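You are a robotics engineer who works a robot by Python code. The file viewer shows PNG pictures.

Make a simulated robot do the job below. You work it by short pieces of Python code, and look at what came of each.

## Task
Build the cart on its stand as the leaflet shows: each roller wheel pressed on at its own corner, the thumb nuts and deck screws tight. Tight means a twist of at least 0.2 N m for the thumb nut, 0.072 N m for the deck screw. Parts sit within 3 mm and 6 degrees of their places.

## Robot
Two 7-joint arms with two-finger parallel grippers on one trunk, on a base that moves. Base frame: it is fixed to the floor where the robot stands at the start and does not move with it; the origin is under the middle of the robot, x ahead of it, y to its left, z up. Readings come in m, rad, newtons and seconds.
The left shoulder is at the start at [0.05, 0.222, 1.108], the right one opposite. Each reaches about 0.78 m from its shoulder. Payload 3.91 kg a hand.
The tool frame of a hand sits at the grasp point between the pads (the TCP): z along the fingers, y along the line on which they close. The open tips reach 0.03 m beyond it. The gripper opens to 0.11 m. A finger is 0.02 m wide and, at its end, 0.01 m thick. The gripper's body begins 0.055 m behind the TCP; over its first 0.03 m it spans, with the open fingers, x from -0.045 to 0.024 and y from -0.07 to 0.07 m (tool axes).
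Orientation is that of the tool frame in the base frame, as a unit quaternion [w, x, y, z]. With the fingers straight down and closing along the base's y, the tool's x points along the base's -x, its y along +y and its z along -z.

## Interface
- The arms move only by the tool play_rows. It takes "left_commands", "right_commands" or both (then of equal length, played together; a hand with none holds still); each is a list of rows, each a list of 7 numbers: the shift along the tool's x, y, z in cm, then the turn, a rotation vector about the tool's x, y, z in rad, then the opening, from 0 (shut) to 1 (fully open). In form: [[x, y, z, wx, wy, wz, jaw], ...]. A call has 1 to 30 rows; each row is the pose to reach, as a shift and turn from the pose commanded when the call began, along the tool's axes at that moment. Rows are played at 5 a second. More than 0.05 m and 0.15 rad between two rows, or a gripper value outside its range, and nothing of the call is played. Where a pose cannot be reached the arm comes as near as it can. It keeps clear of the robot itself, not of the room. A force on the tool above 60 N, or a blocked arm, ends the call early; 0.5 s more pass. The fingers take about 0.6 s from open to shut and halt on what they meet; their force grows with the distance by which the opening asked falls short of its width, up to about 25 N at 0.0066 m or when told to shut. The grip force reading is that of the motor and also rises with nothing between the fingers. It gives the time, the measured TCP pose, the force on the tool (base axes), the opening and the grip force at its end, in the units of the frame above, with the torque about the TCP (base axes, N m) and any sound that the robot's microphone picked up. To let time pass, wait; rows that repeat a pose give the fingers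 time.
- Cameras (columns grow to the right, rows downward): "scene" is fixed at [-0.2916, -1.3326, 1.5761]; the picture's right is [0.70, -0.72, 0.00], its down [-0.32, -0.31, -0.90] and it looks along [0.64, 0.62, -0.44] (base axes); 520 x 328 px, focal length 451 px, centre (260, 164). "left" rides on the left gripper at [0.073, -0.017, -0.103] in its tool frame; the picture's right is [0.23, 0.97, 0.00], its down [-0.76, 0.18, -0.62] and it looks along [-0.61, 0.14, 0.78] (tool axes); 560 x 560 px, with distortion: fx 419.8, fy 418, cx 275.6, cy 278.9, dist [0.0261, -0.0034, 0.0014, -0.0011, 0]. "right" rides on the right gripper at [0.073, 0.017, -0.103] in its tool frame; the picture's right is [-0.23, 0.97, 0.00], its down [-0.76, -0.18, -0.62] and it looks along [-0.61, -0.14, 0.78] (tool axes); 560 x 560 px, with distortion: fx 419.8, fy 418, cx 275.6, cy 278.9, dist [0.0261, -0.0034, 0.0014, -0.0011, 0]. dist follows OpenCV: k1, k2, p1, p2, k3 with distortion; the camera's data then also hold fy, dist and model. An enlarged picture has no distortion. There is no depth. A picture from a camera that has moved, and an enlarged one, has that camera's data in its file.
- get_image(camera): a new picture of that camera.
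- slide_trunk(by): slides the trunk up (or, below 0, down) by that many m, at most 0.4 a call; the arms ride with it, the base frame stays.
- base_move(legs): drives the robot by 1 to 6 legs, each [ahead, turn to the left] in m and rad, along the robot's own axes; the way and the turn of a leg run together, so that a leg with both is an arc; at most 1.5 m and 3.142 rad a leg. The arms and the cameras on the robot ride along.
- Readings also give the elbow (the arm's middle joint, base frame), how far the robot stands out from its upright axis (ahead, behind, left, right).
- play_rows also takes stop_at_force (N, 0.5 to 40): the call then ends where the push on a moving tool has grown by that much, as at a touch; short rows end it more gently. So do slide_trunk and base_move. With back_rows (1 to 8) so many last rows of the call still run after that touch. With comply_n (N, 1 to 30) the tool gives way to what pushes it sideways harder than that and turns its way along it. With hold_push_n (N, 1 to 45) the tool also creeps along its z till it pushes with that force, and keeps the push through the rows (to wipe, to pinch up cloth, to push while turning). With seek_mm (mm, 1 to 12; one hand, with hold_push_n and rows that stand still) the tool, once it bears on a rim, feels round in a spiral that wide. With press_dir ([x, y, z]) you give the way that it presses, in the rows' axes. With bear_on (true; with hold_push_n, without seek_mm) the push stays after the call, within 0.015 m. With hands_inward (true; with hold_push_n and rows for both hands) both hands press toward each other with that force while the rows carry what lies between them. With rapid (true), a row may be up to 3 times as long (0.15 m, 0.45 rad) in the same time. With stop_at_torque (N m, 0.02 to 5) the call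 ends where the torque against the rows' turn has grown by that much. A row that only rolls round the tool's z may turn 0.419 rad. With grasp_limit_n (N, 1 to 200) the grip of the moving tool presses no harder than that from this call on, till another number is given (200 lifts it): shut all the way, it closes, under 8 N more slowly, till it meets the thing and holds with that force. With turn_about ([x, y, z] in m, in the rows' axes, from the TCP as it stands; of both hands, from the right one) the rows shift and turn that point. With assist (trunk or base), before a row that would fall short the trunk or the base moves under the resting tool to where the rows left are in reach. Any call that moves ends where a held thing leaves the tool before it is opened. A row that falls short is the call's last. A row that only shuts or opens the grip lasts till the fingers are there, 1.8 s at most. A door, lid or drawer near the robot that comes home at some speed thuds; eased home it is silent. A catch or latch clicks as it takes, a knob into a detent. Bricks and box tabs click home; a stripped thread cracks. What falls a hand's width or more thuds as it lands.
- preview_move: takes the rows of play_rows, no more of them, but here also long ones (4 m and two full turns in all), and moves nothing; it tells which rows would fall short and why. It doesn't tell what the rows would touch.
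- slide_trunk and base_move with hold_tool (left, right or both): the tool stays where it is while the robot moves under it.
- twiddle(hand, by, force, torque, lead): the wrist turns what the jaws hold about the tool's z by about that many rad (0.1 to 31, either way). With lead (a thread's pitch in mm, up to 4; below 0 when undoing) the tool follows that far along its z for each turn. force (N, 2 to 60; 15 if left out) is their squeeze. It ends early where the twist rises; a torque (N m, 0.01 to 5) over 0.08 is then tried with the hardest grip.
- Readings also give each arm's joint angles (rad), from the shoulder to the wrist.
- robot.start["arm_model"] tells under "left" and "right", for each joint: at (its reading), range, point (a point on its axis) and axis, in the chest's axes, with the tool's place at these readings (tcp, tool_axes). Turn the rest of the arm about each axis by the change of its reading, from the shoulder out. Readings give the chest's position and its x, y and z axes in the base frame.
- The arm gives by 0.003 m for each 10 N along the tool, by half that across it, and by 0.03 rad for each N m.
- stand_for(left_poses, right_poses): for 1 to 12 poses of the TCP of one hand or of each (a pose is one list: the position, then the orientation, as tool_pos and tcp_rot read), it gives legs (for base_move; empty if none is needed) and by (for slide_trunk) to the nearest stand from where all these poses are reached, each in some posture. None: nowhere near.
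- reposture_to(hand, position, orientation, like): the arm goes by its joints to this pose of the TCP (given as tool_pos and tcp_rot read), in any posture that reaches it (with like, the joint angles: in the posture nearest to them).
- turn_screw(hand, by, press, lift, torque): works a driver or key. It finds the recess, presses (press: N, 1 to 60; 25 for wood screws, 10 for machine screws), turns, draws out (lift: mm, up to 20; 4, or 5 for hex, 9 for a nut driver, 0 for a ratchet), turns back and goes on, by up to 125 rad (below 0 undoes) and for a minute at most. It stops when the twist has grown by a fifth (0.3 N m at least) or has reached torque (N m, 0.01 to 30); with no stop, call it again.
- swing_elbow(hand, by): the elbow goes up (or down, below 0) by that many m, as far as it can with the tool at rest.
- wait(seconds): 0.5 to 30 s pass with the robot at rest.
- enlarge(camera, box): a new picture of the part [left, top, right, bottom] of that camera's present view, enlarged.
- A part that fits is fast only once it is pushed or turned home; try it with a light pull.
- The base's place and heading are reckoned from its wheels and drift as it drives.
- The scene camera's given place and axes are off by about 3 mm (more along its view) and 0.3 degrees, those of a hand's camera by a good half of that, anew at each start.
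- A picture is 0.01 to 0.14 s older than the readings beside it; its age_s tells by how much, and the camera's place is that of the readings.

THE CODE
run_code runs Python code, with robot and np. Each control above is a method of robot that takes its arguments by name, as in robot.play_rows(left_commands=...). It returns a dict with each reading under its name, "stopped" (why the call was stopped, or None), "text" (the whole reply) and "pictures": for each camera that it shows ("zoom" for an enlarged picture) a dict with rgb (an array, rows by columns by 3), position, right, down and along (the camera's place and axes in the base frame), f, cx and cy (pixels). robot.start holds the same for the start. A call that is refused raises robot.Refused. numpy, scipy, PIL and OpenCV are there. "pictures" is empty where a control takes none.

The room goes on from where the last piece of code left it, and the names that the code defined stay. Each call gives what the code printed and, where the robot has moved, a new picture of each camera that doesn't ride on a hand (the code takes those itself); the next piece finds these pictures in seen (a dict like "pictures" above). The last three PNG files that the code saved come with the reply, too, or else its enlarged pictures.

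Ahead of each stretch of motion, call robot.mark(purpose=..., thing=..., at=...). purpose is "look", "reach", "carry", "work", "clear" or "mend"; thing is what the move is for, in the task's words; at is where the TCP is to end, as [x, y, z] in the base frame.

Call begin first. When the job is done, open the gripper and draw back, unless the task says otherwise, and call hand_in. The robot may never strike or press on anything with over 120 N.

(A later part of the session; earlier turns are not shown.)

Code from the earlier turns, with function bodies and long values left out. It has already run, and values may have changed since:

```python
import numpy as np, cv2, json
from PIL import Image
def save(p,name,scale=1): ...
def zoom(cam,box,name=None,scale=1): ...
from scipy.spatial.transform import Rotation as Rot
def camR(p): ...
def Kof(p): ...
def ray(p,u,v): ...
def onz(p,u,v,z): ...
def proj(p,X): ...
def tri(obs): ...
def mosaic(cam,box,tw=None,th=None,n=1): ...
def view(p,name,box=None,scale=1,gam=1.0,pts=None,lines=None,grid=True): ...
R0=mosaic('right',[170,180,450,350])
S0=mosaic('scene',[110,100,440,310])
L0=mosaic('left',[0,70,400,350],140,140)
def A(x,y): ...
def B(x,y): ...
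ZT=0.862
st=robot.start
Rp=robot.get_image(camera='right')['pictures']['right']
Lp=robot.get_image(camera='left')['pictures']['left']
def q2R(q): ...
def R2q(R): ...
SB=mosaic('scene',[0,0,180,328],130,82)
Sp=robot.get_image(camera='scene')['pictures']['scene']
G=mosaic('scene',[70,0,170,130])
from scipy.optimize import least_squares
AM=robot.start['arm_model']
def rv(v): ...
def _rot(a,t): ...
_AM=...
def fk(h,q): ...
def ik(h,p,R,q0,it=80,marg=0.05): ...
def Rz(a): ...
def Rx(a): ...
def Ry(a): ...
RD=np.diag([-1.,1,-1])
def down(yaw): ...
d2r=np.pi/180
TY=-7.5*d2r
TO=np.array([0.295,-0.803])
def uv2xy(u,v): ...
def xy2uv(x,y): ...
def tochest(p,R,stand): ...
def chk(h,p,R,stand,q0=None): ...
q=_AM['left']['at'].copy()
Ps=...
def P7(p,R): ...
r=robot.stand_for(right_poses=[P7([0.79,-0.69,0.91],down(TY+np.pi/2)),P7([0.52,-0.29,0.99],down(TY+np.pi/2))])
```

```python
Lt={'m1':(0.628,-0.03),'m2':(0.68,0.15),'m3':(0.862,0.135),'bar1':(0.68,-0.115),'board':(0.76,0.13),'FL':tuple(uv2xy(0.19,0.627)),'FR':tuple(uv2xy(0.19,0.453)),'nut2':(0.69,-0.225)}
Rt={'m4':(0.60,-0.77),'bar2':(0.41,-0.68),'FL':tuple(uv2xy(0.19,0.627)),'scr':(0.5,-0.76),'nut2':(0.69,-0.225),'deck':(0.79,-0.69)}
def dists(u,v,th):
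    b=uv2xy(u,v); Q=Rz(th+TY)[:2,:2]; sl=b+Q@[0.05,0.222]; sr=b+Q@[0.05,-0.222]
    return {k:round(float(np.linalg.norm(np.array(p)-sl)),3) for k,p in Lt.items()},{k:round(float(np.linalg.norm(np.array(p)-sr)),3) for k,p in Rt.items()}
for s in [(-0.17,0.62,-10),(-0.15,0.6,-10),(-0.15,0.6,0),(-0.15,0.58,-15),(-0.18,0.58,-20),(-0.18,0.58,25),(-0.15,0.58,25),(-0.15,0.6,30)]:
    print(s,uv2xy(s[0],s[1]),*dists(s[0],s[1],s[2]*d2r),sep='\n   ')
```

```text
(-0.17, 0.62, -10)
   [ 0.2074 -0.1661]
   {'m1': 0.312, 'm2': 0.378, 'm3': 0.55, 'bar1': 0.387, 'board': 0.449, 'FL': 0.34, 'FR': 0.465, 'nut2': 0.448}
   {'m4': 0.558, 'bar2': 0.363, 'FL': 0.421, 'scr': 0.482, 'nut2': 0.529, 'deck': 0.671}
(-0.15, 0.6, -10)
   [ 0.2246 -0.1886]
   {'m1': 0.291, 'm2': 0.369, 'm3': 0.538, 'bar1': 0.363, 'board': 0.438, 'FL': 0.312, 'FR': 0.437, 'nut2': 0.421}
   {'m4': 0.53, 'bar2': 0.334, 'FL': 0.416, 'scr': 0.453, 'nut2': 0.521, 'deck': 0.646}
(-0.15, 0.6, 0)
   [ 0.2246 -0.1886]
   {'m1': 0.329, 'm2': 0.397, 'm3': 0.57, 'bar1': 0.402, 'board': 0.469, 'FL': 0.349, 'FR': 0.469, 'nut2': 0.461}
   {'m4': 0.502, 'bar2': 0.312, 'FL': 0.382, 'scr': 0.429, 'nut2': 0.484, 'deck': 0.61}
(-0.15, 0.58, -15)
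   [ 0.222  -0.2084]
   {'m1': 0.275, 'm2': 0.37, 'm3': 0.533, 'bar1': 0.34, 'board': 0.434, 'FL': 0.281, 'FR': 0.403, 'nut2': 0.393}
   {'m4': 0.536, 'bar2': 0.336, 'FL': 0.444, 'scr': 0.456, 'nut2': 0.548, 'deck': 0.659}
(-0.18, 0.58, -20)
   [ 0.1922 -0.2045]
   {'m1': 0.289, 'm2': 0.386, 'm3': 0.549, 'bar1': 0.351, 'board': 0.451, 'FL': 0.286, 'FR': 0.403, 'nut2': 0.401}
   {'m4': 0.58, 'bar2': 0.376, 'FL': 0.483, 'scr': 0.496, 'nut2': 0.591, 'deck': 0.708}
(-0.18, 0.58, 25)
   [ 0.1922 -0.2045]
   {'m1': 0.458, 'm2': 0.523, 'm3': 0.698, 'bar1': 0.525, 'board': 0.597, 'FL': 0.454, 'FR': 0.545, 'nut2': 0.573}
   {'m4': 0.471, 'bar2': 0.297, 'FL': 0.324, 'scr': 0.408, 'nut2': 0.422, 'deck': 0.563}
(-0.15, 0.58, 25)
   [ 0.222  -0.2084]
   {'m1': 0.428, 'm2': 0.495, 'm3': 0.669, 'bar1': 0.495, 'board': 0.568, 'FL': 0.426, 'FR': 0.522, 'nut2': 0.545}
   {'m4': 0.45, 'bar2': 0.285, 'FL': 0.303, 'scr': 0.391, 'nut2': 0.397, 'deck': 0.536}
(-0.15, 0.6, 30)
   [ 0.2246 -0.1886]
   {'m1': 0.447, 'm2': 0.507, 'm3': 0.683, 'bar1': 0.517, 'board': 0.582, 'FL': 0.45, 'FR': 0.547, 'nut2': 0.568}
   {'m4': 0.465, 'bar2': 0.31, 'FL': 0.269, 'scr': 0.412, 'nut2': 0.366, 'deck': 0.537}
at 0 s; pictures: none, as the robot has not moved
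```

```python
def Rtilt(az,al,camtop=True):
    # tool z points toward azimuth az, al from straight down; camera on upper side
    return Rz(az)@Ry(-al)@down(np.pi if camtop else 0)
b=uv2xy(-0.165,0.60); print(b)
def UV(u,v,z): return np.r_[uv2xy(u,v),z]
al=60*d2r
keys=[('left','m1',[0.628,-0.03,0.895],down(TY+np.pi/2)),('left','m3',[0.862,0.135,0.895],down(TY+np.pi/2)),('left','m3up',[0.84,0.135,0.96],down(TY+np.pi/2)),
('left','FR',UV(0.19,0.453,0.92),down(TY)),('left','NL',UV(0.12,0.627,0.92),down(TY)),('left','NLup',UV(0.12,0.627,1.02),down(TY)),('left','nut1',[0.474,0.106,0.895],down(TY+0.5)),
('right','m4',[0.6,-0.77,0.895],down(TY-np.pi/2)),('right','NR',UV(0.12,0.453,0.92),down(TY)),('right','bat',[0.385,-0.575,0.9],down(TY-np.pi/2)),('right','batP',UV(0.157,0.575,0.94),down(TY)),
('left','wFL',UV(0.255,0.627,0.92),Rz(TY)@Ry(np.pi/2)@Rtilt(0,al)),('left','wFR',UV(0.255,0.453,0.92),Rz(TY)@Ry(np.pi/2)@Rtilt(0,al)),
('left','wNL',UV(0.06,0.627,0.92),Rz(TY+np.pi)@Ry(np.pi/2)@Rtilt(0,al)),('left','wNR',UV(0.06,0.453,0.92),Rz(TY+np.pi)@Ry(np.pi/2)@Rtilt(0,al)),
('left','or2',[0.925,0.055,0.885],Rtilt(TY,al)),('left','or1',[0.705,0.024,0.885],Rtilt(TY,al))]
for z in (1.108,1.17,1.23):
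    print('z',z)
    for h,n,p,R in keys:
        q,e,Ps=chk(h,p,R,(b[0],b[1],TY-10*d2r,z)); print('  ',h,n,round(e*1000,1),np.round(q,2),'elbow z',round(Ps[3][2]+z,2),'wrist',np.round(Ps[5],2))
```

```text
[ 0.2097 -0.1866]
z 1.108
   left m1 0.0 [ 1.6   1.23 -1.69  2.18 -1.62  1.49 -0.45] elbow z 1.11 wrist [ 0.35  0.28 -0.02]
   left m3 0.0 [ 1.57  0.94 -1.69  0.82 -1.49  1.49 -1.51] elbow z 1.11 wrist [ 0.53  0.5  -0.02]
   left m3up 0.0 [ 1.8   1.03 -1.82  1.01 -1.44  1.59 -1.43] elbow z 1.14 wrist [0.5  0.5  0.04]
   left FR 0.0 [ 1.74 -0.01 -1.74  1.55 -1.4   1.41 -1.44] elbow z 1.15 wrist [ 0.38 -0.08  0.  ]
   left NL 0.0 [ 1.79  0.54 -1.76  2.33 -1.49  1.39 -1.21] elbow z 1.16 wrist [0.28 0.08 0.  ]
   left NLup 0.0 [ 2.13  0.56 -1.7   2.25 -1.09  1.42 -1.34] elbow z 1.25 wrist [0.28 0.08 0.1 ]
   left nut1 83.4 [ 1.08  2.2  -1.37  2.46 -1.63  1.22 -1.96] elbow z 1.19 wrist [ 0.18  0.42 -0.02]
   right m4 0.0 [ 1.58  0.86 -1.69  0.91 -1.49  1.49 -1.69] elbow z 1.11 wrist [ 0.55 -0.44 -0.02]
   right NR 22.8 [-1.1   2.52  1.13  2.26 -1.39  1.19 -1.73] elbow z 1.21 wrist [ 0.31 -0.11  0.01]
   right bat 0.0 [-0.23  1.96 -0.02  2.39 -1.48  1.13 -0.91] elbow z 1.21 wrist [ 0.28 -0.32 -0.02]
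   right batP 0.0 [ 1.84  0.17 -1.74  1.91 -1.36  1.37 -1.62] elbow z 1.18 wrist [0.32 0.03 0.02]
   left wFL 0.0 [ 1.74  0.45 -1.9   1.45 -0.92  1.58  1.07] elbow z 1.15 wrist [ 0.5   0.12 -0.02]
   left wFR 0.1 [ 1.64 -0.16 -1.86  0.77 -0.85  1.67  1.06] elbow z 1.12 wrist [ 0.53 -0.06 -0.02]
   left wNL 54.4 [-0.45 -0.35 -1.14  2.46  1.92  1.96 -2.93] elbow z 0.86 wrist [ 0.13  0.01 -0.05]
   left wNR 0.2 [ 1.81 -0.35 -1.73  1.96 -1.78  1.67 -0.66] elbow z 1.17 wrist [ 0.15 -0.12 -0.02]
   left or2 0.1 [ 0.63  1.01 -0.64  1.47 -2.61  0.68  0.69] elbow z 0.98 wrist [ 0.45  0.42 -0.13]
   left or1 0.0 [-0.16  1.53 -0.4   2.38 -0.04 -0.98 -1.49] elbow z 1.08 wrist [ 0.25  0.32 -0.13]
z 1.17
   left m1 0.0 [ 1.29  1.21 -1.56  2.13 -1.79  1.41 -0.45] elbow z 1.14 wrist [ 0.35  0.28 -0.08]
   left m3 0.0 [ 1.38  0.9  -1.54  0.76 -1.57  1.4  -1.54] elbow z 1.13 wrist [ 0.53  0.5  -0.08]
   left m3up 0.0 [ 1.59  1.04 -1.69  1.02 -1.51  1.49 -1.42] elbow z 1.17 wrist [ 0.5   0.5  -0.02]
   left FR 0.0 [ 1.55 -0.01 -1.74  1.53 -1.59  1.4  -1.42] elbow z 1.16 wrist [ 0.38 -0.08 -0.06]
   left NL 0.0 [ 1.55  0.54 -1.8   2.3  -1.74  1.4  -1.19] elbow z 1.16 wrist [ 0.28  0.08 -0.06]
   left NLup 0.0 [ 1.92  0.54 -1.74  2.31 -1.33  1.39 -1.24] elbow z 1.26 wrist [0.28 0.08 0.04]
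   left nut1 62.5 [ 0.65  2.05 -1.36  2.46 -1.95  0.92 -1.74] elbow z 1.27 wrist [ 0.18  0.4  -0.09]
   right m4 0.0 [ 1.41  0.83 -1.6   0.86 -1.56  1.39 -1.72] elbow z 1.14 wrist [ 0.55 -0.44 -0.08]
   right NR 60.5 [-1.1   2.52  0.95  2.25 -1.56  1.01 -1.65] elbow z 1.27 wrist [ 0.32 -0.13 -0.03]
   right bat 0.0 [-0.57  2.    0.06  2.34 -1.69  0.93 -0.8 ] elbow z 1.26 wrist [ 0.28 -0.32 -0.08]
   right batP 0.0 [ 1.64  0.16 -1.77  1.9  -1.56  1.37 -1.59] elbow z 1.19 wrist [ 0.32  0.03 -0.04]
   left wFL 0.0 [ 1.57  0.44 -1.85  1.41 -1.06  1.53  1.06] elbow z 1.16 wrist [ 0.5   0.12 -0.09]
   left wFR 0.1 [ 1.48 -0.18 -1.8   0.71 -1.01  1.64  1.03] elbow z 1.14 wrist [ 0.53 -0.06 -0.09]
   left wNL 33.8 [-0.53 -0.18 -1.    2.46  2.15  1.8  -2.69] elbow z 0.91 wrist [ 0.13  0.03 -0.1 ]
   left wNR 0.1 [ 1.53 -0.35 -1.85  1.92 -2.03  1.75 -0.67] elbow z 1.15 wrist [ 0.15 -0.12 -0.09]
   left or2 0.2 [ 0.42  0.73 -0.26  1.35 -2.69  0.64  0.37] elbow z 0.97 wrist [ 0.45  0.42 -0.19]
   left or1 0.0 [ 0.09  1.39 -0.81  2.24 -0.26 -0.95 -1.43] elbow z 1.1 wrist [ 0.25  0.32 -0.19]
z 1.23
   left m1 0.0 [ 1.04  1.15 -1.47  2.05 -1.95  1.33 -0.47] elbow z 1.16 wrist [ 0.35  0.28 -0.14]
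   left m3 0.0 [ 1.21  0.81 -1.39  0.61 -1.64  1.32 -1.61] elbow z 1.16 wrist [ 0.53  0.5  -0.14]
   left m3up 0.0 [ 1.39  1.01 -1.55  0.97 -1.57  1.4  -1.44] elbow z 1.2 wrist [ 0.5   0.5  -0.08]
   left FR 0.0 [ 1.37 -0.02 -1.75  1.47 -1.75  1.38 -1.45] elbow z 1.17 wrist [ 0.38 -0.08 -0.12]
   left NL 0.0 [ 1.34  0.54 -1.82  2.23 -1.96  1.41 -1.22] elbow z 1.16 wrist [ 0.28  0.08 -0.12]
   left NLup 0.0 [ 1.7   0.54 -1.78  2.32 -1.58  1.39 -1.19] elbow z 1.26 wrist [ 0.28  0.08 -0.02]
   left nut1 5.9 [ 0.52  1.84 -1.45  2.46 -2.23  0.86 -1.56] elbow z 1.28 wrist [ 0.17  0.36 -0.15]
   right m4 0.0 [ 1.26  0.75 -1.51  0.72 -1.61  1.31 -1.77] elbow z 1.16 wrist [ 0.55 -0.44 -0.14]
   right NR 78.6 [-0.04 -0.35 -0.24  2.18  2.55  1.96  2.84] elbow z 0.95 wrist [ 0.3  -0.11 -0.13]
   right bat 0.0 [-0.89  2.18  0.09  2.25 -1.87  0.65 -0.6 ] elbow z 1.32 wrist [ 0.28 -0.32 -0.14]
   right batP 0.0 [ 1.45  0.16 -1.79  1.85 -1.76  1.37 -1.59] elbow z 1.19 wrist [ 0.32  0.03 -0.1 ]
   left wFL 0.0 [ 1.41  0.41 -1.81  1.32 -1.18  1.5   1.02] elbow z 1.18 wrist [ 0.5   0.12 -0.15]
   left wFR 0.1 [ 1.32 -0.24 -1.72  0.53 -1.19  1.63  0.93] elbow z 1.16 wrist [ 0.53 -0.06 -0.15]
   left wNL 0.1 [ 1.54 -0.07 -2.28  2.44 -2.33  1.67 -0.3 ] elbow z 1.21 wrist [ 0.12  0.05 -0.15]
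   left wNR 0.1 [ 1.3  -0.33 -1.95  1.83 -2.25  1.77 -0.72] elbow z 1.15 wrist [ 0.15 -0.12 -0.15]
   left or2 0.2 [ 0.37  0.46  0.02  1.18 -2.7   0.56 -0.03] elbow z 0.99 wrist [ 0.45  0.42 -0.25]
   left or1 0.0 [ 0.29  1.29 -1.14  2.07 -0.44 -0.92 -1.27] elbow z 1.14 wrist [ 0.25  0.32 -0.25]
at 0 s; pictures: none, as the robot has not moved
```

```python
state=dict(robot.start)
def upd(r):
    for k,v in r.items():
        if k not in('pictures','text'): state[k]=v
    return r
def pose(h): return np.array(state[h+'_tool_pos'],float),q2R(state[h+'_tcp_rot'])
RW0=mosaic('right',[0,130,200,400],140,140)
robot.mark(purpose='reach',thing='motor',at=[0.61,-0.225,1.2])
r=upd(robot.base_move(legs=[[0,-0.735],[0.282,0],[0,0.431]]))
print(r['text']); print(r['pictures'].keys())
Lp=robot.get_image(camera='left')['pictures']['left']; Rp=robot.get_image(camera='right')['pictures']['right']
save(Lp,'a.png'); save(Rp,'b.png')
for h,p in (('left',Lp),('right',Rp)):
    t,R=pose(h); print(h,R.T@(p['position']-t),(R.T@camR(p)).T)
```

```text
time: 5.4
left_tool_pos: [0.606, -0.2149, 1.2016]
left_tcp_rot: [0.0, 0.152, 0.988, 0.0]
left_ft_force: [0.5, -0.7, -0.5]
left_torque: [0.01, 0.02, -0.01]
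left_finger_gap: 0.1099
left_finger_force: 0.0
left_joint angles: [2.126, 0.393, -1.375, 1.435, -1.072, 2.009, -1.93]
left_elbow: [0.5768, 0.0419, 1.2612]
right_tool_pos: [0.4087, -0.5247, 1.1554]
right_tcp_rot: [-0.001, 0.152, 0.988, 0.0]
right_ft_force: [-0.2, 0.6, -0.2]
right_torque: [0.01, -0.02, -0.01]
right_finger_gap: 0.1102
right_finger_force: 0.0
right_joint angles: [-0.051, 2.243, 0.609, 2.009, -0.738, 1.676, -2.423]
right_elbow: [0.1418, -0.624, 1.3028]
trunk travel left (down, up): [-0.35, 0.132]
robot x, y, heading: [0.2034, -0.1812, -0.305]
stands out: [0.44, 0.293, 0.385, 0.523]
chest position: [0.2043, -0.1754, 1.1088]
chest axes: [[0.9534, -0.3017, 0.0], [0.3017, 0.9534, -0.0002], [0.0001, 0.0002, 1.0]]
dict_keys([])
left [ 0.0718 -0.0162 -0.1039] [[ 0.2288  0.9735  0.002 ]
 [-0.7607  0.18   -0.6237]
 [-0.6075  0.1412  0.7817]]
right [ 0.0733  0.0176 -0.1022] [[-0.2286  0.9735 -0.002 ]
 [-0.7603 -0.1798 -0.6242]
 [-0.608  -0.1412  0.7813]]
at 5 s; pictures: scene, a.png, b.png
```

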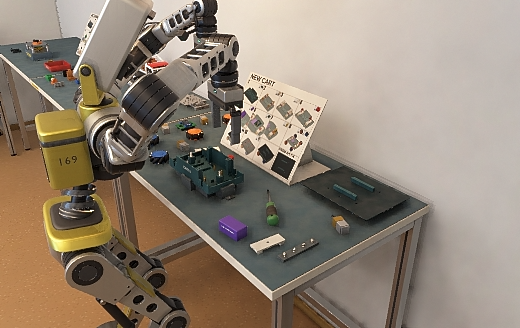

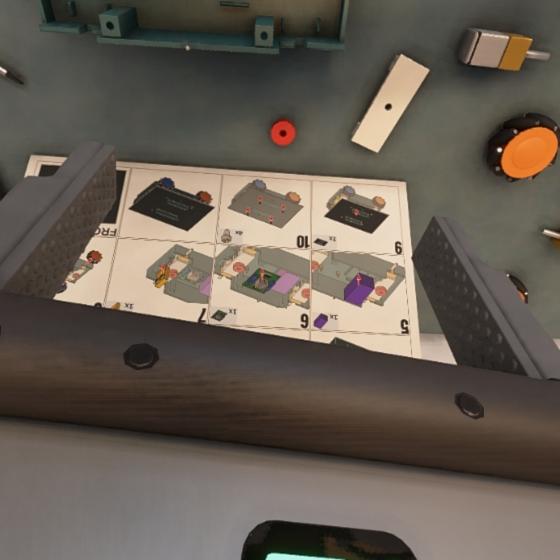

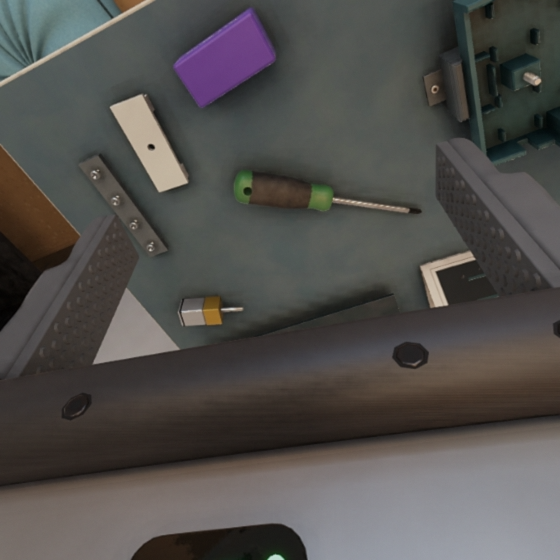

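```python
for i in range(2):
    r=robot.get_image(camera='left'); p=r['pictures']['left']; print(r['text']); print({k:v for k,v in p.items() if k!='rgb'})
z=zoom('left',[200,200,300,300]); print({k:v for k,v in z.items() if k!='rgb'})
L1=mosaic('left',[0,0,560,200]); view(L1,'a.png',[0,0,2200,500],gam=0.7,scale=0.9)
view(L1,'b.png',[1500,100,3320,1180],gam=0.8)
LL=mosaic('left',[20,150,420,350]); Image.fromarray(LL['rgb'][::-1,::-1]).resize((1780,890),Image.LANCZOS).save('c.png')
print(L1['rgb'].shape)
```

```text
taken
{'position': array([ 0.5326, -0.2088,  1.3055]), 'right': array([ 0.0744,  0.9973, -0.0019]), 'down': array([ 0.7796, -0.0569,  0.6237]), 'along': array([ 0.6218, -0.048 , -0.7816]), 'f': 419.8, 'cx': 275.6, 'cy': 278.9, 'fy': 418.0, 'dist': array([ 0.0261, -0.0034,  0.0014, -0.0011,  0.    ]), 'model': 'radial', 'age_s': 0.124}
taken
{'position': array([ 0.5326, -0.2088,  1.3055]), 'right': array([ 0.0744,  0.9973, -0.0019]), 'down': array([ 0.7796, -0.0569,  0.6237]), 'along': array([ 0.6218, -0.048 , -0.7816]), 'f': 419.8, 'cx': 275.6, 'cy': 278.9, 'fy': 418.0, 'dist': array([ 0.0261, -0.0034,  0.0014, -0.0011,  0.    ]), 'model': 'radial', 'age_s': 0.124}
{'position': array([ 0.5326, -0.2088,  1.3055]), 'right': array([ 0.0744,  0.9973, -0.0019]), 'down': array([ 0.7796, -0.0569,  0.6237]), 'along': array([ 0.6218, -0.048 , -0.7816]), 'f': 2341.2, 'cx': 422.4, 'cy': 441.9, 'age_s': 0.124}
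(1199, 3333, 3)
at 5 s; pictures: a.png, b.png, c.png
```

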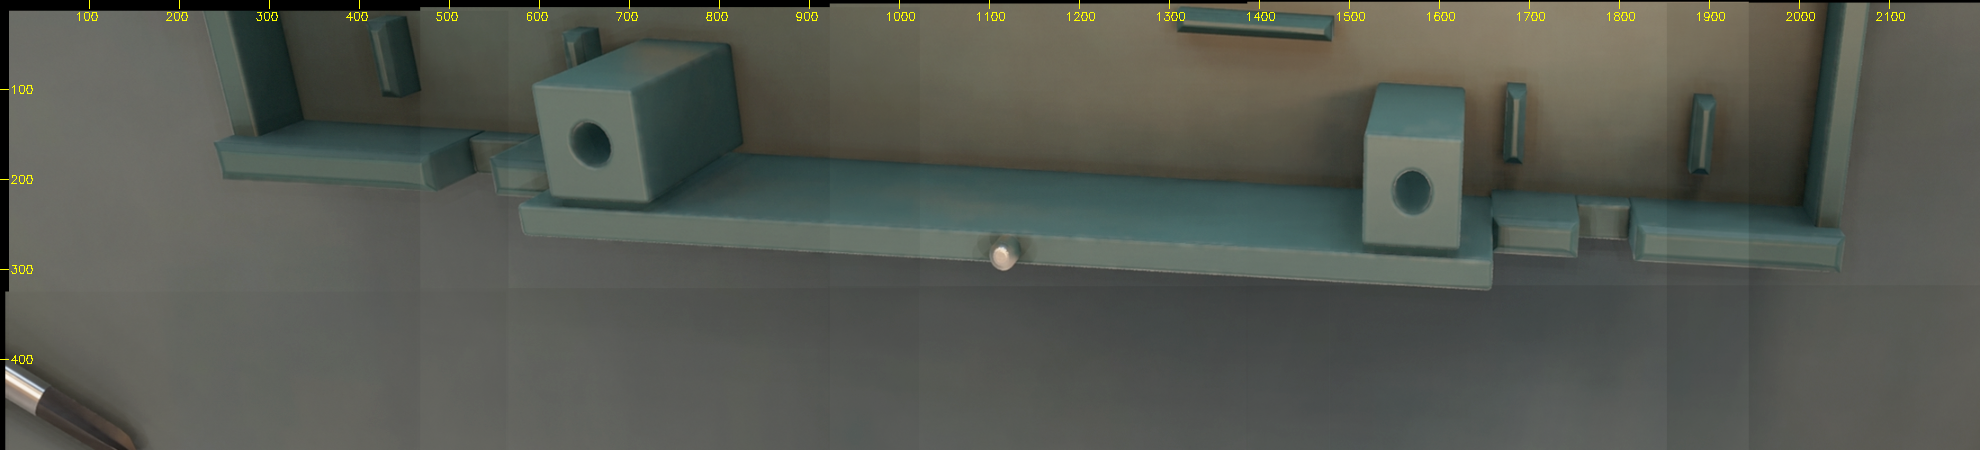

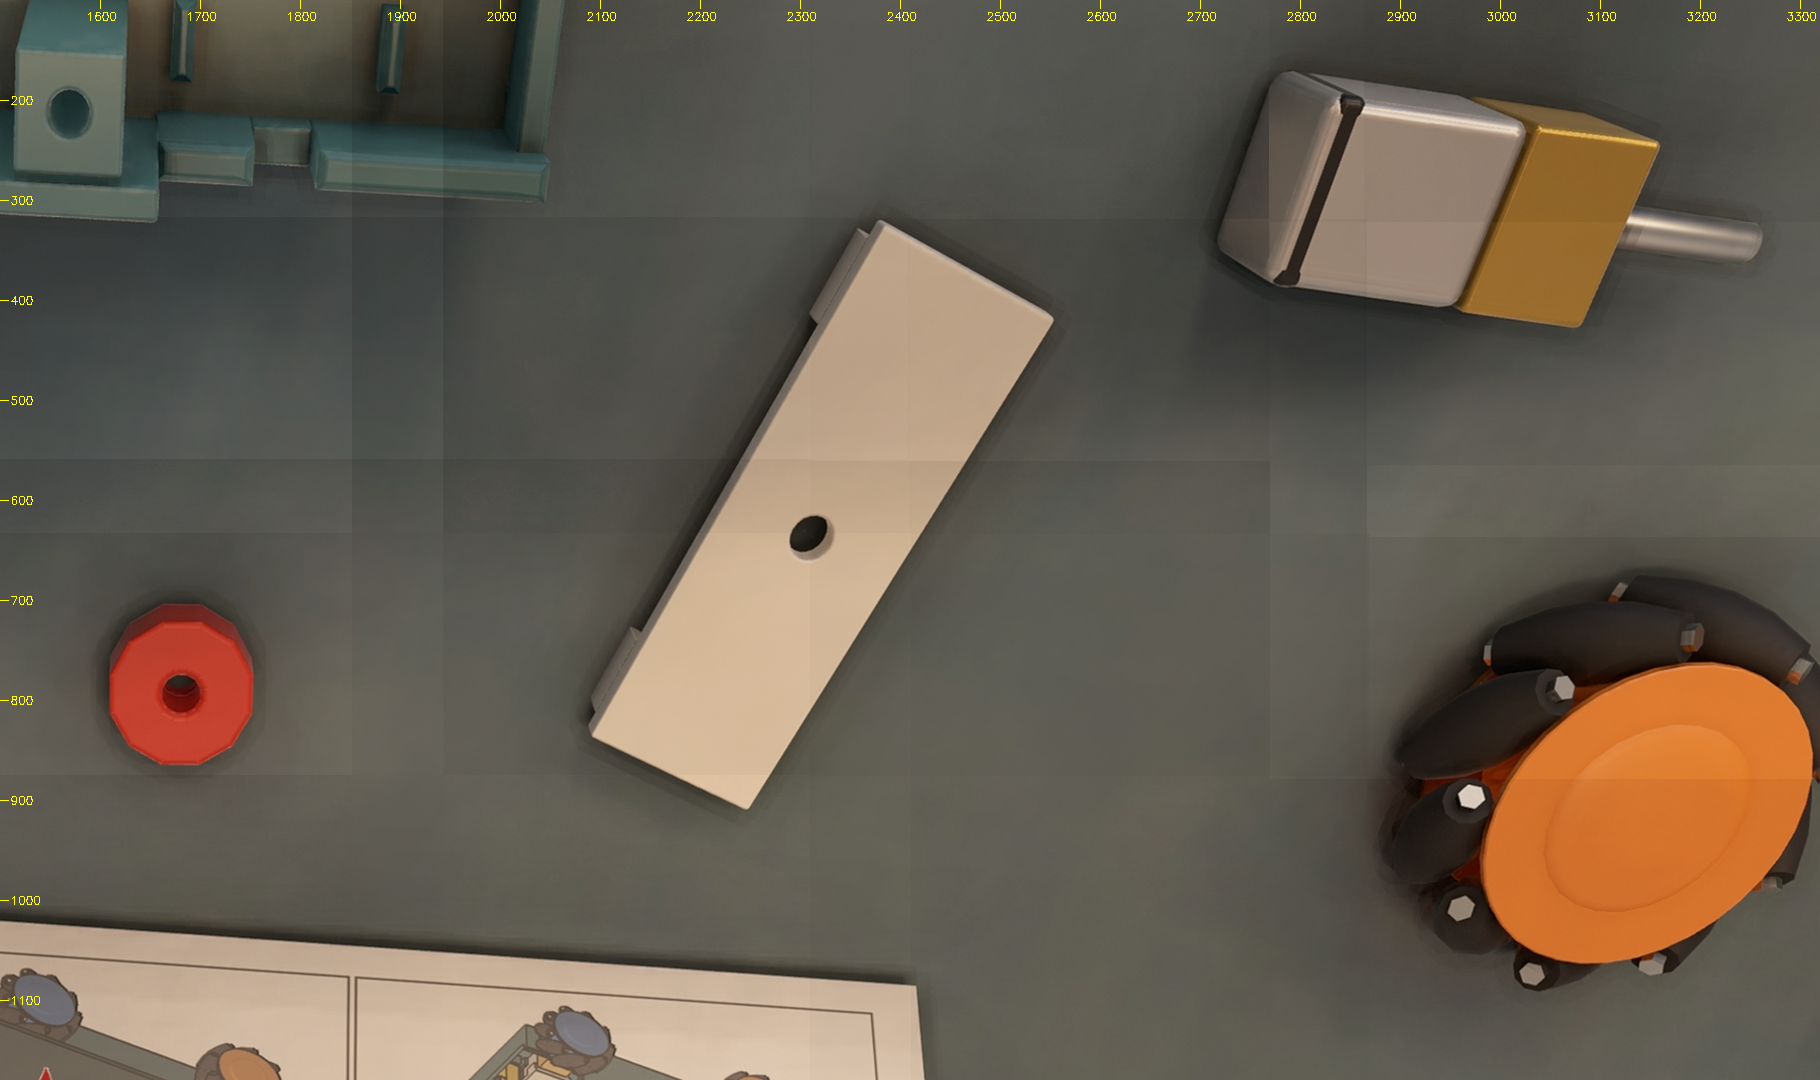

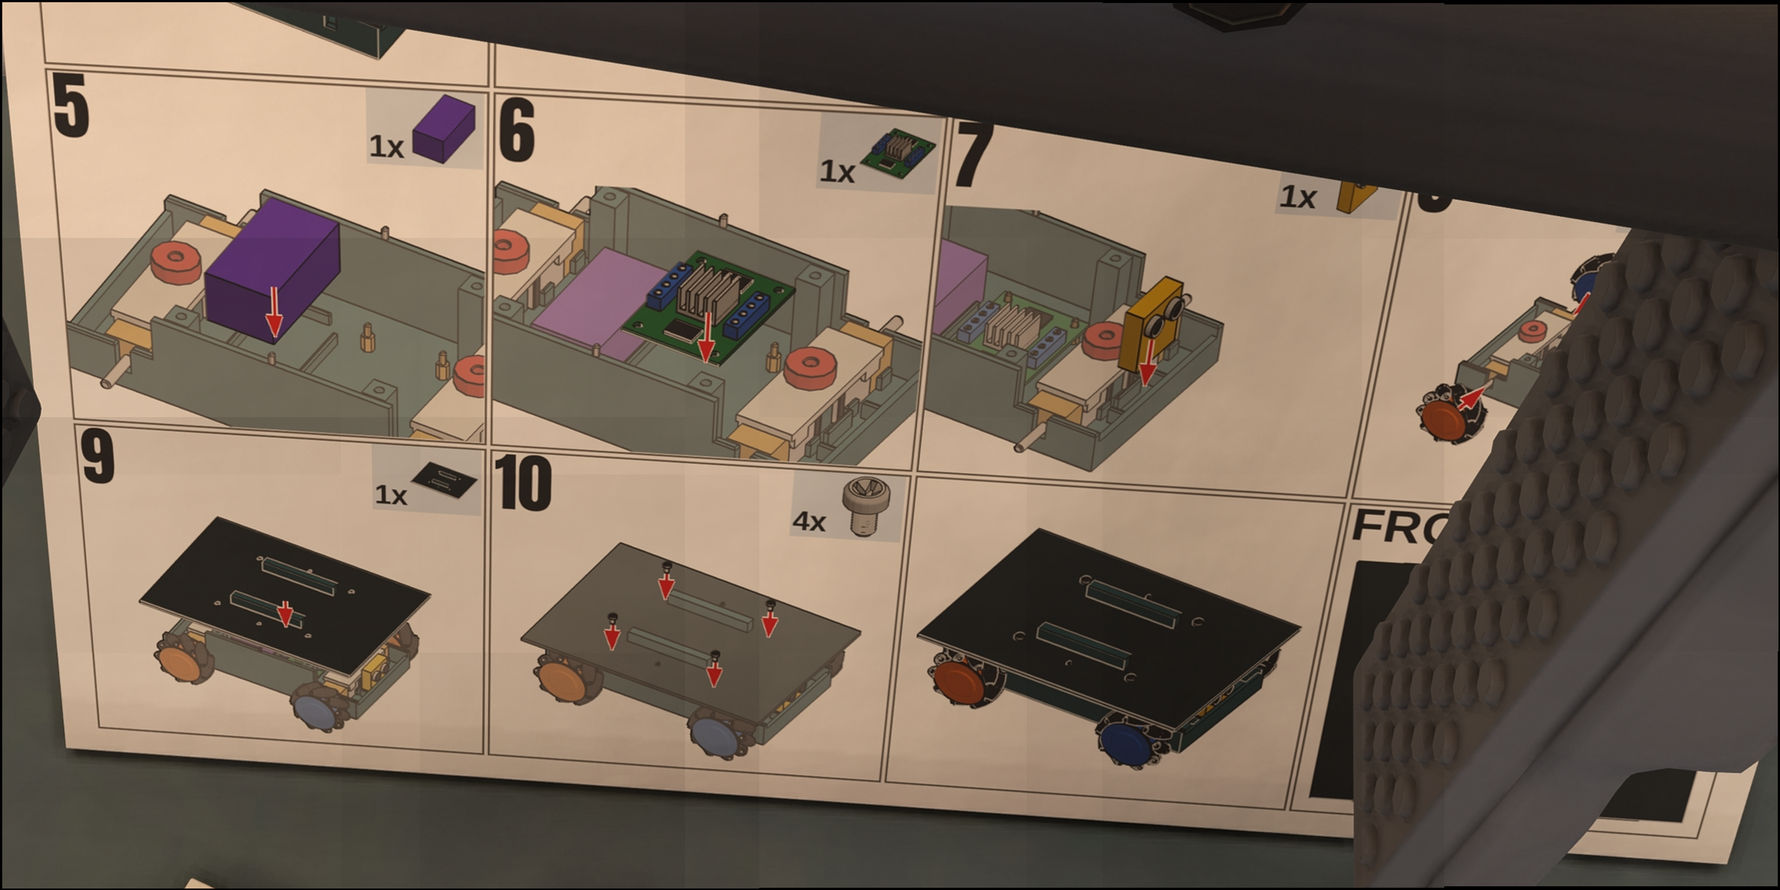

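```python
import time
R1=mosaic('right',[60,0,560,340]); print(R1['rgb'].shape)
view(R1,'a.png',[2100,0,2980,1000],gam=0.7,scale=1.3)
view(R1,'b.png',[50,0,1400,1600],gam=0.8,scale=0.9)
view(R1,'c.png',[600,950,2500,2030],gam=0.8,scale=0.9)
```

```text
(2039, 2986, 3)
at 5 s; pictures: a.png, b.png, c.png
```

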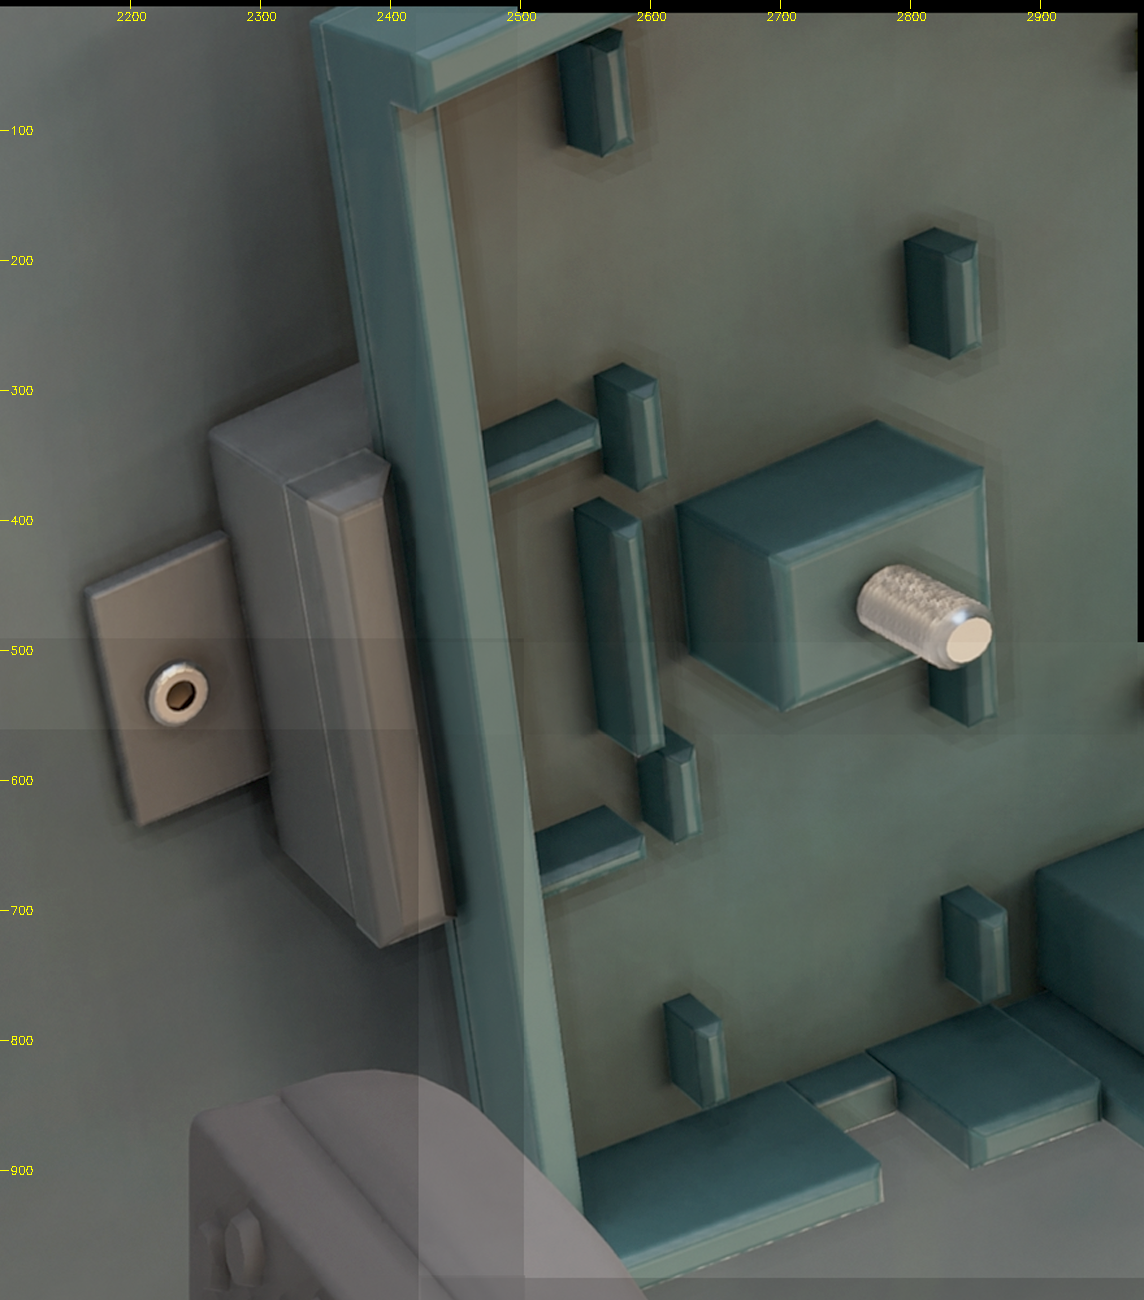

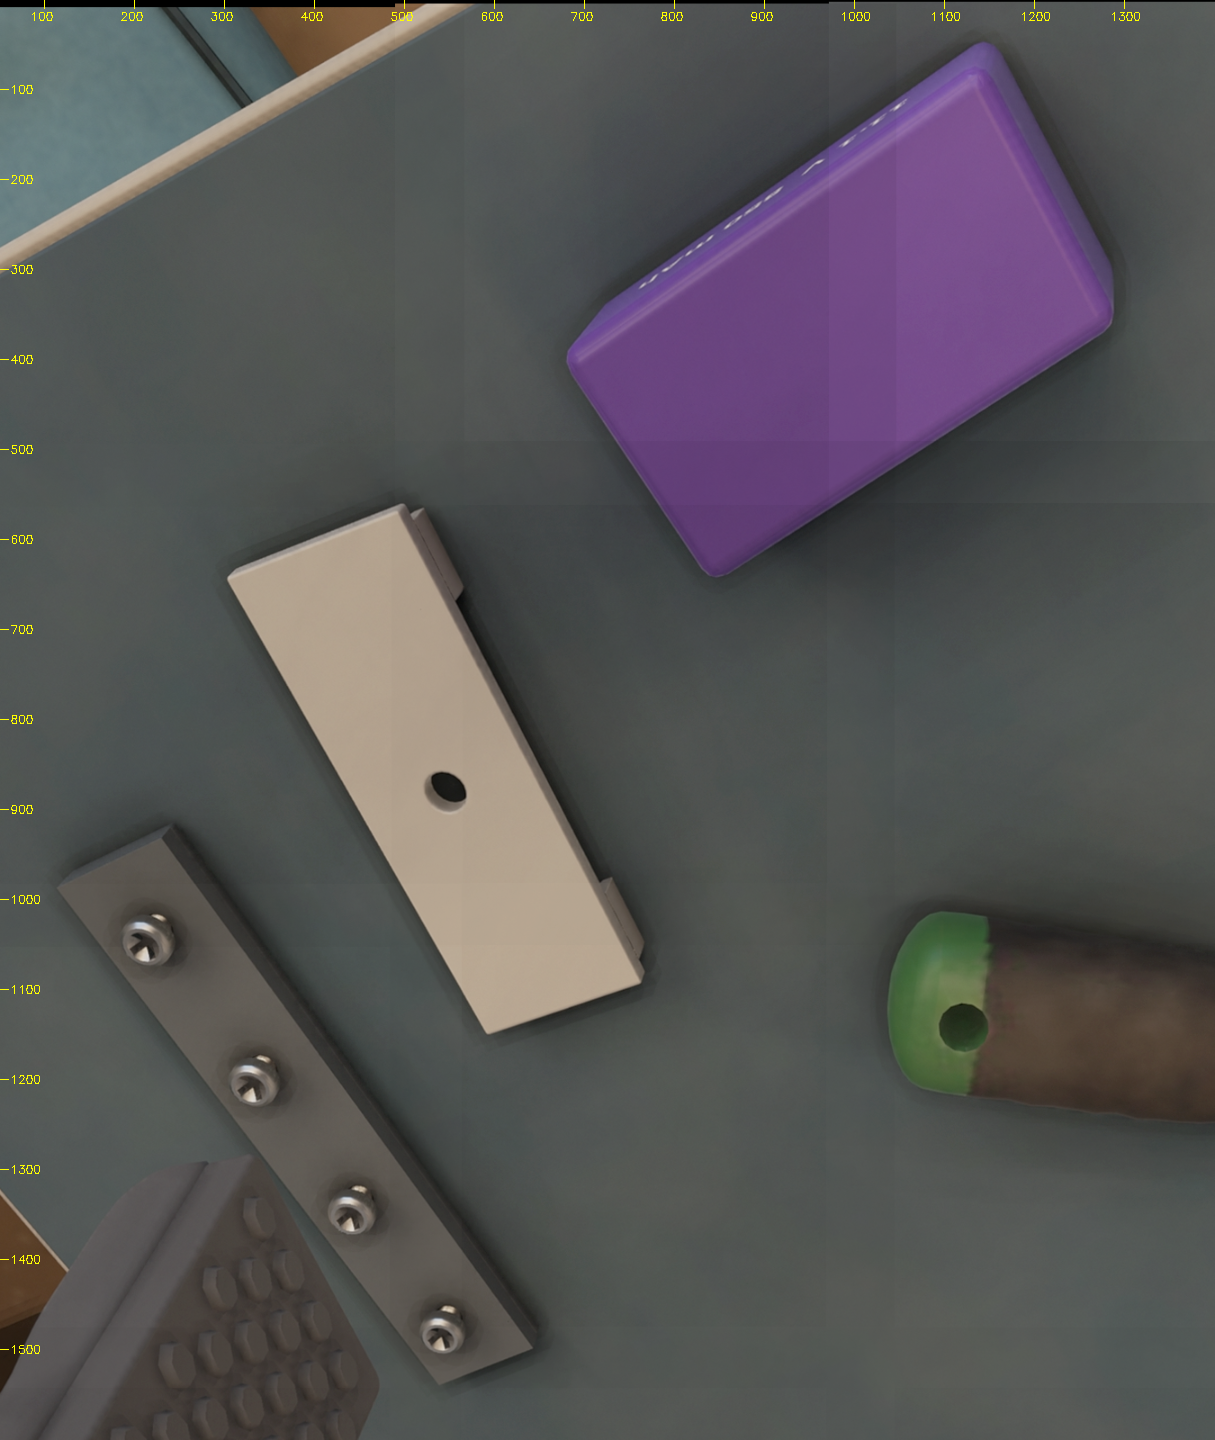

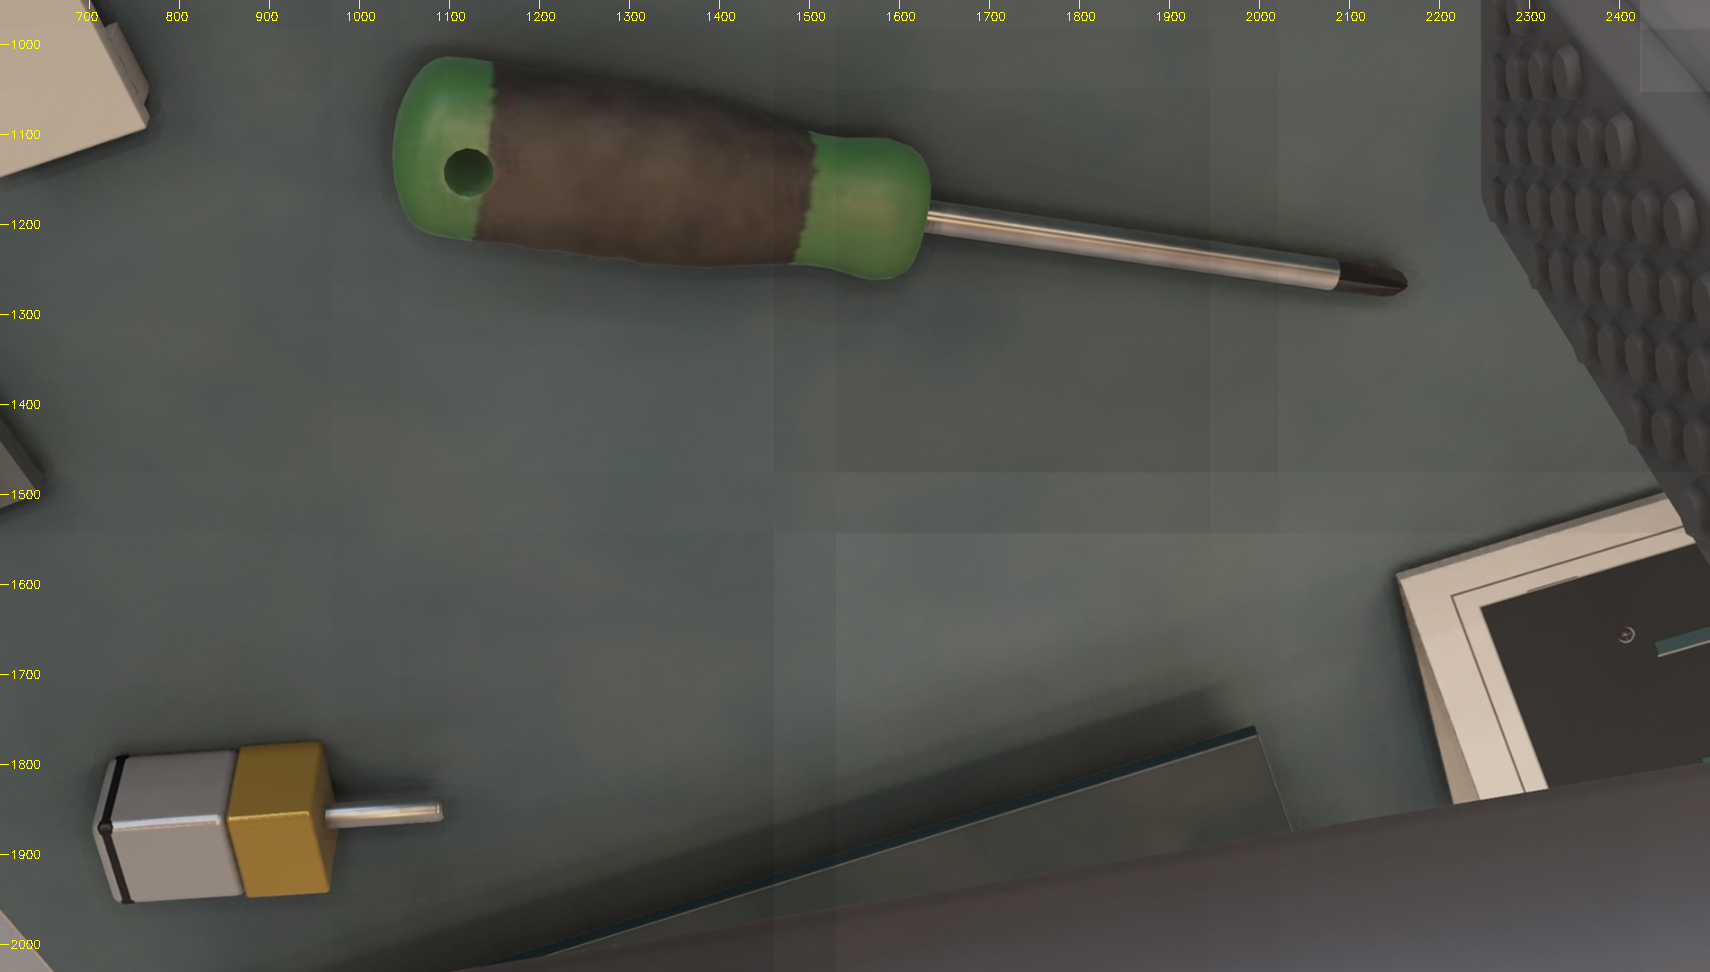

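```python
def D(box,scale): return lambda x,y:(box[0]+(x-(scale-1)/2)/scale, box[1]+(y-(scale-1)/2)/scale)
VIEWS={}; OBS=[]
def addview(n,p,cam,stand): VIEWS[n]=dict(p=p,cam=cam,stand=stand)
def addobs(n,T,d,sig=1.5):
    for k,(x,y) in d.items(): OBS.append((n,k,np.array(T(x,y) if T else (x,y),float),sig))
addview('S0',S0,'scene',None); addview('R0',R0,'right',0); addview('L0',L0,'left',0); addview('L1',L1,'left',1); addview('R1',R1,'right',1)
addobs('S0',A,dict(postNL=(268,235),postNR=(601,469),postFL=(777,85),postFR=(1126,300),studL=(451,166),studR=(968,509),pinN=(378,327),pinF=(993,139),brassFL=(872,408),brassFR=(1006,496),brassNR=(699,600),cNR=(768,940),cNL=(62,408),cFR=(1406,707),sscrR=(1160,974),nut2=(1160,251)),0.8)
addobs('S0',B,{k:v for k,v in dict(nut1=(182,496),bh1=(887,246),bh2=(820,205),m1a=(853,441),m1b=(930,425),m1c=(826,415),m1d=(905,401),y1=(68,428),y2=(201,405),leafL=(1401,437)).items()},1.2)
addobs('S0',None,dict(bar2=(955,861),b2a=(848,877),b2b=(891,918),b2c=(1060,846),b2d=(1018,810),s1=(1057,930),s2=(1114,900),s3=(1170,873),s4=(1225,845),rka=(1013,943),rkb=(1050,971),rkc=(1265,861),dhole=(979,698),deckNL=(1153,507),leafR=(1083,511),b1a=(513,299),b1b=(655,284)),1.3)
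addobs('R0',None,dict(postNL=(1170,483),postNR=(454,539),studL=(1316,671),studR=(336,742),pinN=(809,488),brassFL=(790,753),brassFR=(566,769),brassNR=(526,511),brassNL=(770,491),cNR=(95,321),cNL=(1503,205),dtip=(69,957)))
addobs('L0',None,dict(nut1=(1118,255),bh1=(972,958),bh2=(1088,991),m1a=(589,630),m1b=(568,692),m1c=(652,652),m1d=(630,716),y1=(1427,372),y2=(1338,478),leafL=(377,899),sscrL=(149,282)))
addobs('L1',D([0,0],0.9),dict(postFR=(589,143),postFL=(1412,191),pinF=(1002,257)))
addobs('L1',D([1500,100],1),dict(nut2=(181,692),b1a=(1053,320),b1b=(748,809),m1a=(1540,130),m1c=(1659,146),m1d=(1579,326),m1b=(1461,311),leafL=(916,989)))
addobs('R1',D([2100,0],1.3),dict(studR=(968,640),sscrR=(181,694)))
addobs('R1',D([50,0],0.9),dict(bar2=(446,792),b2b=(228,578),b2a=(400,511),b2d=(641,983),b2c=(487,1034),s1=(143,946),s2=(250,1087),s3=(348,1217),s4=(440,1337),rkb=(57,887),rka=(161,838),rkc=(440,1385),dhole=(963,1027)))
addobs('R1',D([600,950],0.9),dict(dtip=(1407,284),leafR=(1399,577),deckNL=(1256,736)))
addobs('S0',None,dict(dtip=(955,543)),2)
CH0=dict(x=0.522,y=-0.288,z=0.888,yaw=TY,pa=0.048,pb=0.057,pz=0.057,sb=0.087,sz=0.043,na=0.058,nz=0.063,ba=0.032,bb1=-0.007,bb2=-0.05,bz=0.02,A=0.06,B=0.122,ssb=0.142,ssz=-0.022)
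def chpt(k,c):
    sa=-1 if 'N' in k[-2:] else 1; sb=-1 if k.endswith('R') else 1
    if k.startswith('post'): return np.array([sa*c['pa'],sb*c['pb'],c['pz']])
    if k.startswith('stud'): return np.array([0,sb*c['sb'],c['sz']])
    if k.startswith('pin'): return np.array([sa*c['na'],0,c['nz']])
    if k.startswith('brass'): return np.array([sa*c['ba'],c['bb1'] if sb>0 else c['bb2'],c['bz']])
    if k in('cNR','cNL','cFR','cFL'): return np.array([sa*c['A'],sb*c['B'],0])
    return None
def corrected(p,cam,stand,sol,vn=None):
    R=camR(p); t=np.array(p['position'],float); m=sol['cam'][cam]
    t=t+R@m[:3]; R=R@rv(m[3:6])
    if vn is not None and vn in sol['view']: e=sol['view'][vn]; t=t+e[:3]; R=rv(e[3:])@R
    if stand in sol['stand']:
        s=sol['stand'][stand]; c=np.array([0.5,-0.29,0]); t=Rz(s[2])@(t-c)+c+np.r_[s[:2],0]; R=Rz(s[2])@R
    q=dict(p); q['position']=t; q['right'],q['down'],q['along']=R.T; return q
REFSTAND=1
def BA(verbose=True,extra=None):
    global SOL,CH
    names=sorted({k for n,k,_,_ in OBS if chpt(k,CH0) is None and len({n2 for n2,k2,_,_ in OBS if k2==k})>1})
    P0={k:tri([(VIEWS[n]['p'],*uv) for n,k2,uv,_ in OBS if k2==k])[0] for k in names}
    ck=list(CH0); vs=[n for n in VIEWS if VIEWS[n]['cam']!='scene']; ss=sorted({v['stand'] for v in VIEWS.values() if v['stand'] not in(None,REFSTAND)})
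    x0=np.r_[np.zeros(18+6*len(vs)+3*len(ss)),[CH0[k] for k in ck],np.concatenate([P0[k] for k in names])]
    def un(x):
        s=dict(cam={c:x[6*i:6*i+6] for i,c in enumerate(['scene','left','right'])}); i=18
        s['view']={n:x[i+6*j:i+6*j+6] for j,n in enumerate(vs)}; i+=6*len(vs)
        s['stand']={n:x[i+3*j:i+3*j+3] for j,n in enumerate(ss)}; i+=3*len(ss)
        s['ch']=dict(zip(ck,x[i:i+len(ck)])); i+=len(ck)
        s['P']={k:x[i+3*j:i+3*j+3] for j,k in enumerate(names)}; return s
    use=[o for o in OBS if o[1] in names or chpt(o[1],CH0) is not None]
    byv={n:[o for o in use if o[0]==n] for n in VIEWS}
    def W(k,s):
        if k in s['P']: return s['P'][k]
        c=s['ch']; return Rz(c['yaw'])@chpt(k,c)+[c['x'],c['y'],c['z']]
    def res(x):
        s=un(x); out=[]; Wc={k:W(k,s) for k in {o[1] for o in use}}
        for n,v in VIEWS.items():
            if not byv[n]: continue
            q=corrected(v['p'],v['cam'],v['stand'],s,n)
            out.append(((proj(q,np.array([Wc[o[1]] for o in byv[n]]))-np.array([o[2] for o in byv[n]]))/np.array([o[3] for o in byv[n]])[:,None]).ravel())
        out.append(s['cam']['scene']/np.array([.006,.006,.01,.008,.008,.008]))
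        for c in('left','right'): out.append(s['cam'][c]/np.array([.0015,.0015,.002,.003,.003,.003]))
        for n in vs: out.append(s['view'][n]/np.array([.0005]*3+[.0015]*3))
        for n in ss: out.append(s['stand'][n]/np.array([.01,.01,.02]))
        out.append([(s['ch']['ssb']-.142)/.01,(s['ch']['ssz']+.022)/.01])
        if extra: out.append(extra(s))
        return np.concatenate(out)
    r=least_squares(res,x0,loss='soft_l1',f_scale=2,x_scale=0.001); SOL=un(r.x); CH=SOL['ch']
    cov=np.linalg.pinv(r.jac.T@r.jac); SD=un(np.sqrt(np.diag(cov)))
    if verbose:
        print('cost',r.cost,len(r.fun))
        for c in SOL['cam']: print(c,np.round(SOL['cam'][c]*1000,1),'+-',np.round(SD['cam'][c]*1000,1))
        print('stand',SOL['stand']); print({k:(round(float(v)*1000,2),round(float(SD['ch'][k])*1000,2)) for k,v in CH.items()})
        i=0
        for n in VIEWS:
            for o in byv[n]:
                e=r.fun[i:i+2]*o[3]; i+=2
                if np.linalg.norm(e)>3*o[3]: print('big',n,o[1],np.round(e,1))
    return SOL
BA(); print({k:np.round(v,4).tolist() for k,v in SOL['P'].items()})
```

```text
cost 19.816704425545588 237
scene [  4.5   0.7   5.3  -3.9 -10.2  -7.9] +- [3.4 3.3 7.1 1.9 2.3 1.9]
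left [ 0.2 -0.2 -0.7  0.6  0.9  0.6] +- [1.4 1.3 1.5 2.4 2.5 2.2]
right [-0.   0.1  0.4 -1.2 -0.6  4.5] +- [1.3 1.2 1.5 2.2 2.1 2.1]
stand {0: array([0.0011, 0.015 , 0.0119])}
{'x': (525.74, 1.59), 'y': (-272.72, 1.48), 'z': (876.6, 2.65), 'yaw': (-126.62, 2.64), 'pa': (54.13, 0.37), 'pb': (58.37, 0.33), 'pz': (57.72, 0.47), 'sb': (88.46, 0.52), 'sz': (44.89, 0.43), 'na': (64.28, 0.42), 'nz': (64.98, 0.53), 'ba': (32.03, 0.24), 'bb1': (-6.0, 0.22), 'bb2': (-50.19, 0.36), 'bz': (21.69, 0.35), 'A': (65.99, 0.43), 'B': (125.39, 0.73), 'ssb': (142.0, 10.0), 'ssz': (-22.0, 10.0)}
{'b1a': [0.6391, -0.0679, 0.8601], 'b1b': [0.7184, -0.1108, 0.8587], 'b2a': [0.3758, -0.6416, 0.8587], 'b2b': [0.369, -0.6742, 0.8581], 'b2c': [0.4565, -0.692, 0.8595], 'b2d': [0.4635, -0.6602, 0.859], 'bar2': [0.4161, -0.6669, 0.8593], 'bh1': [0.728, 0.1355, 0.8623], 'bh2': [0.7342, 0.1797, 0.862], 'deckNL': [0.7069, -0.5337, 0.8697], 'dhole': [0.4946, -0.6064, 0.8794], 'dtip': [0.624, -0.4657, 0.8531], 'leafL': [0.7599, -0.0741, 0.8524], 'leafR': [0.6959, -0.4916, 0.8523], 'm1a': [0.6146, -0.0031, 0.8739], 'm1b': [0.6394, -0.0083, 0.873], 'm1c': [0.6182, 0.0155, 0.8738], 'm1d': [0.6431, 0.0107, 0.8733], 'nut1': [0.4716, 0.124, 0.8615], 'nut2': [0.6881, -0.2128, 0.862], 'rka': [0.3966, -0.7195, 0.855], 'rkb': [0.3934, -0.7429, 0.8552], 'rkc': [0.5169, -0.7586, 0.855], 's1': [0.4088, -0.7332, 0.8627], 's2': [0.4405, -0.7369, 0.8631], 's3': [0.4723, -0.7412, 0.8627], 's4': [0.5044, -0.7452, 0.8626], 'sscrR': [0.5077, -0.4149, 0.8543], 'y1': [0.4875, 0.2192, 0.848], 'y2': [0.5246, 0.2051, 0.8487]}
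at 5 s; pictures: none, as the robot has not moved
```

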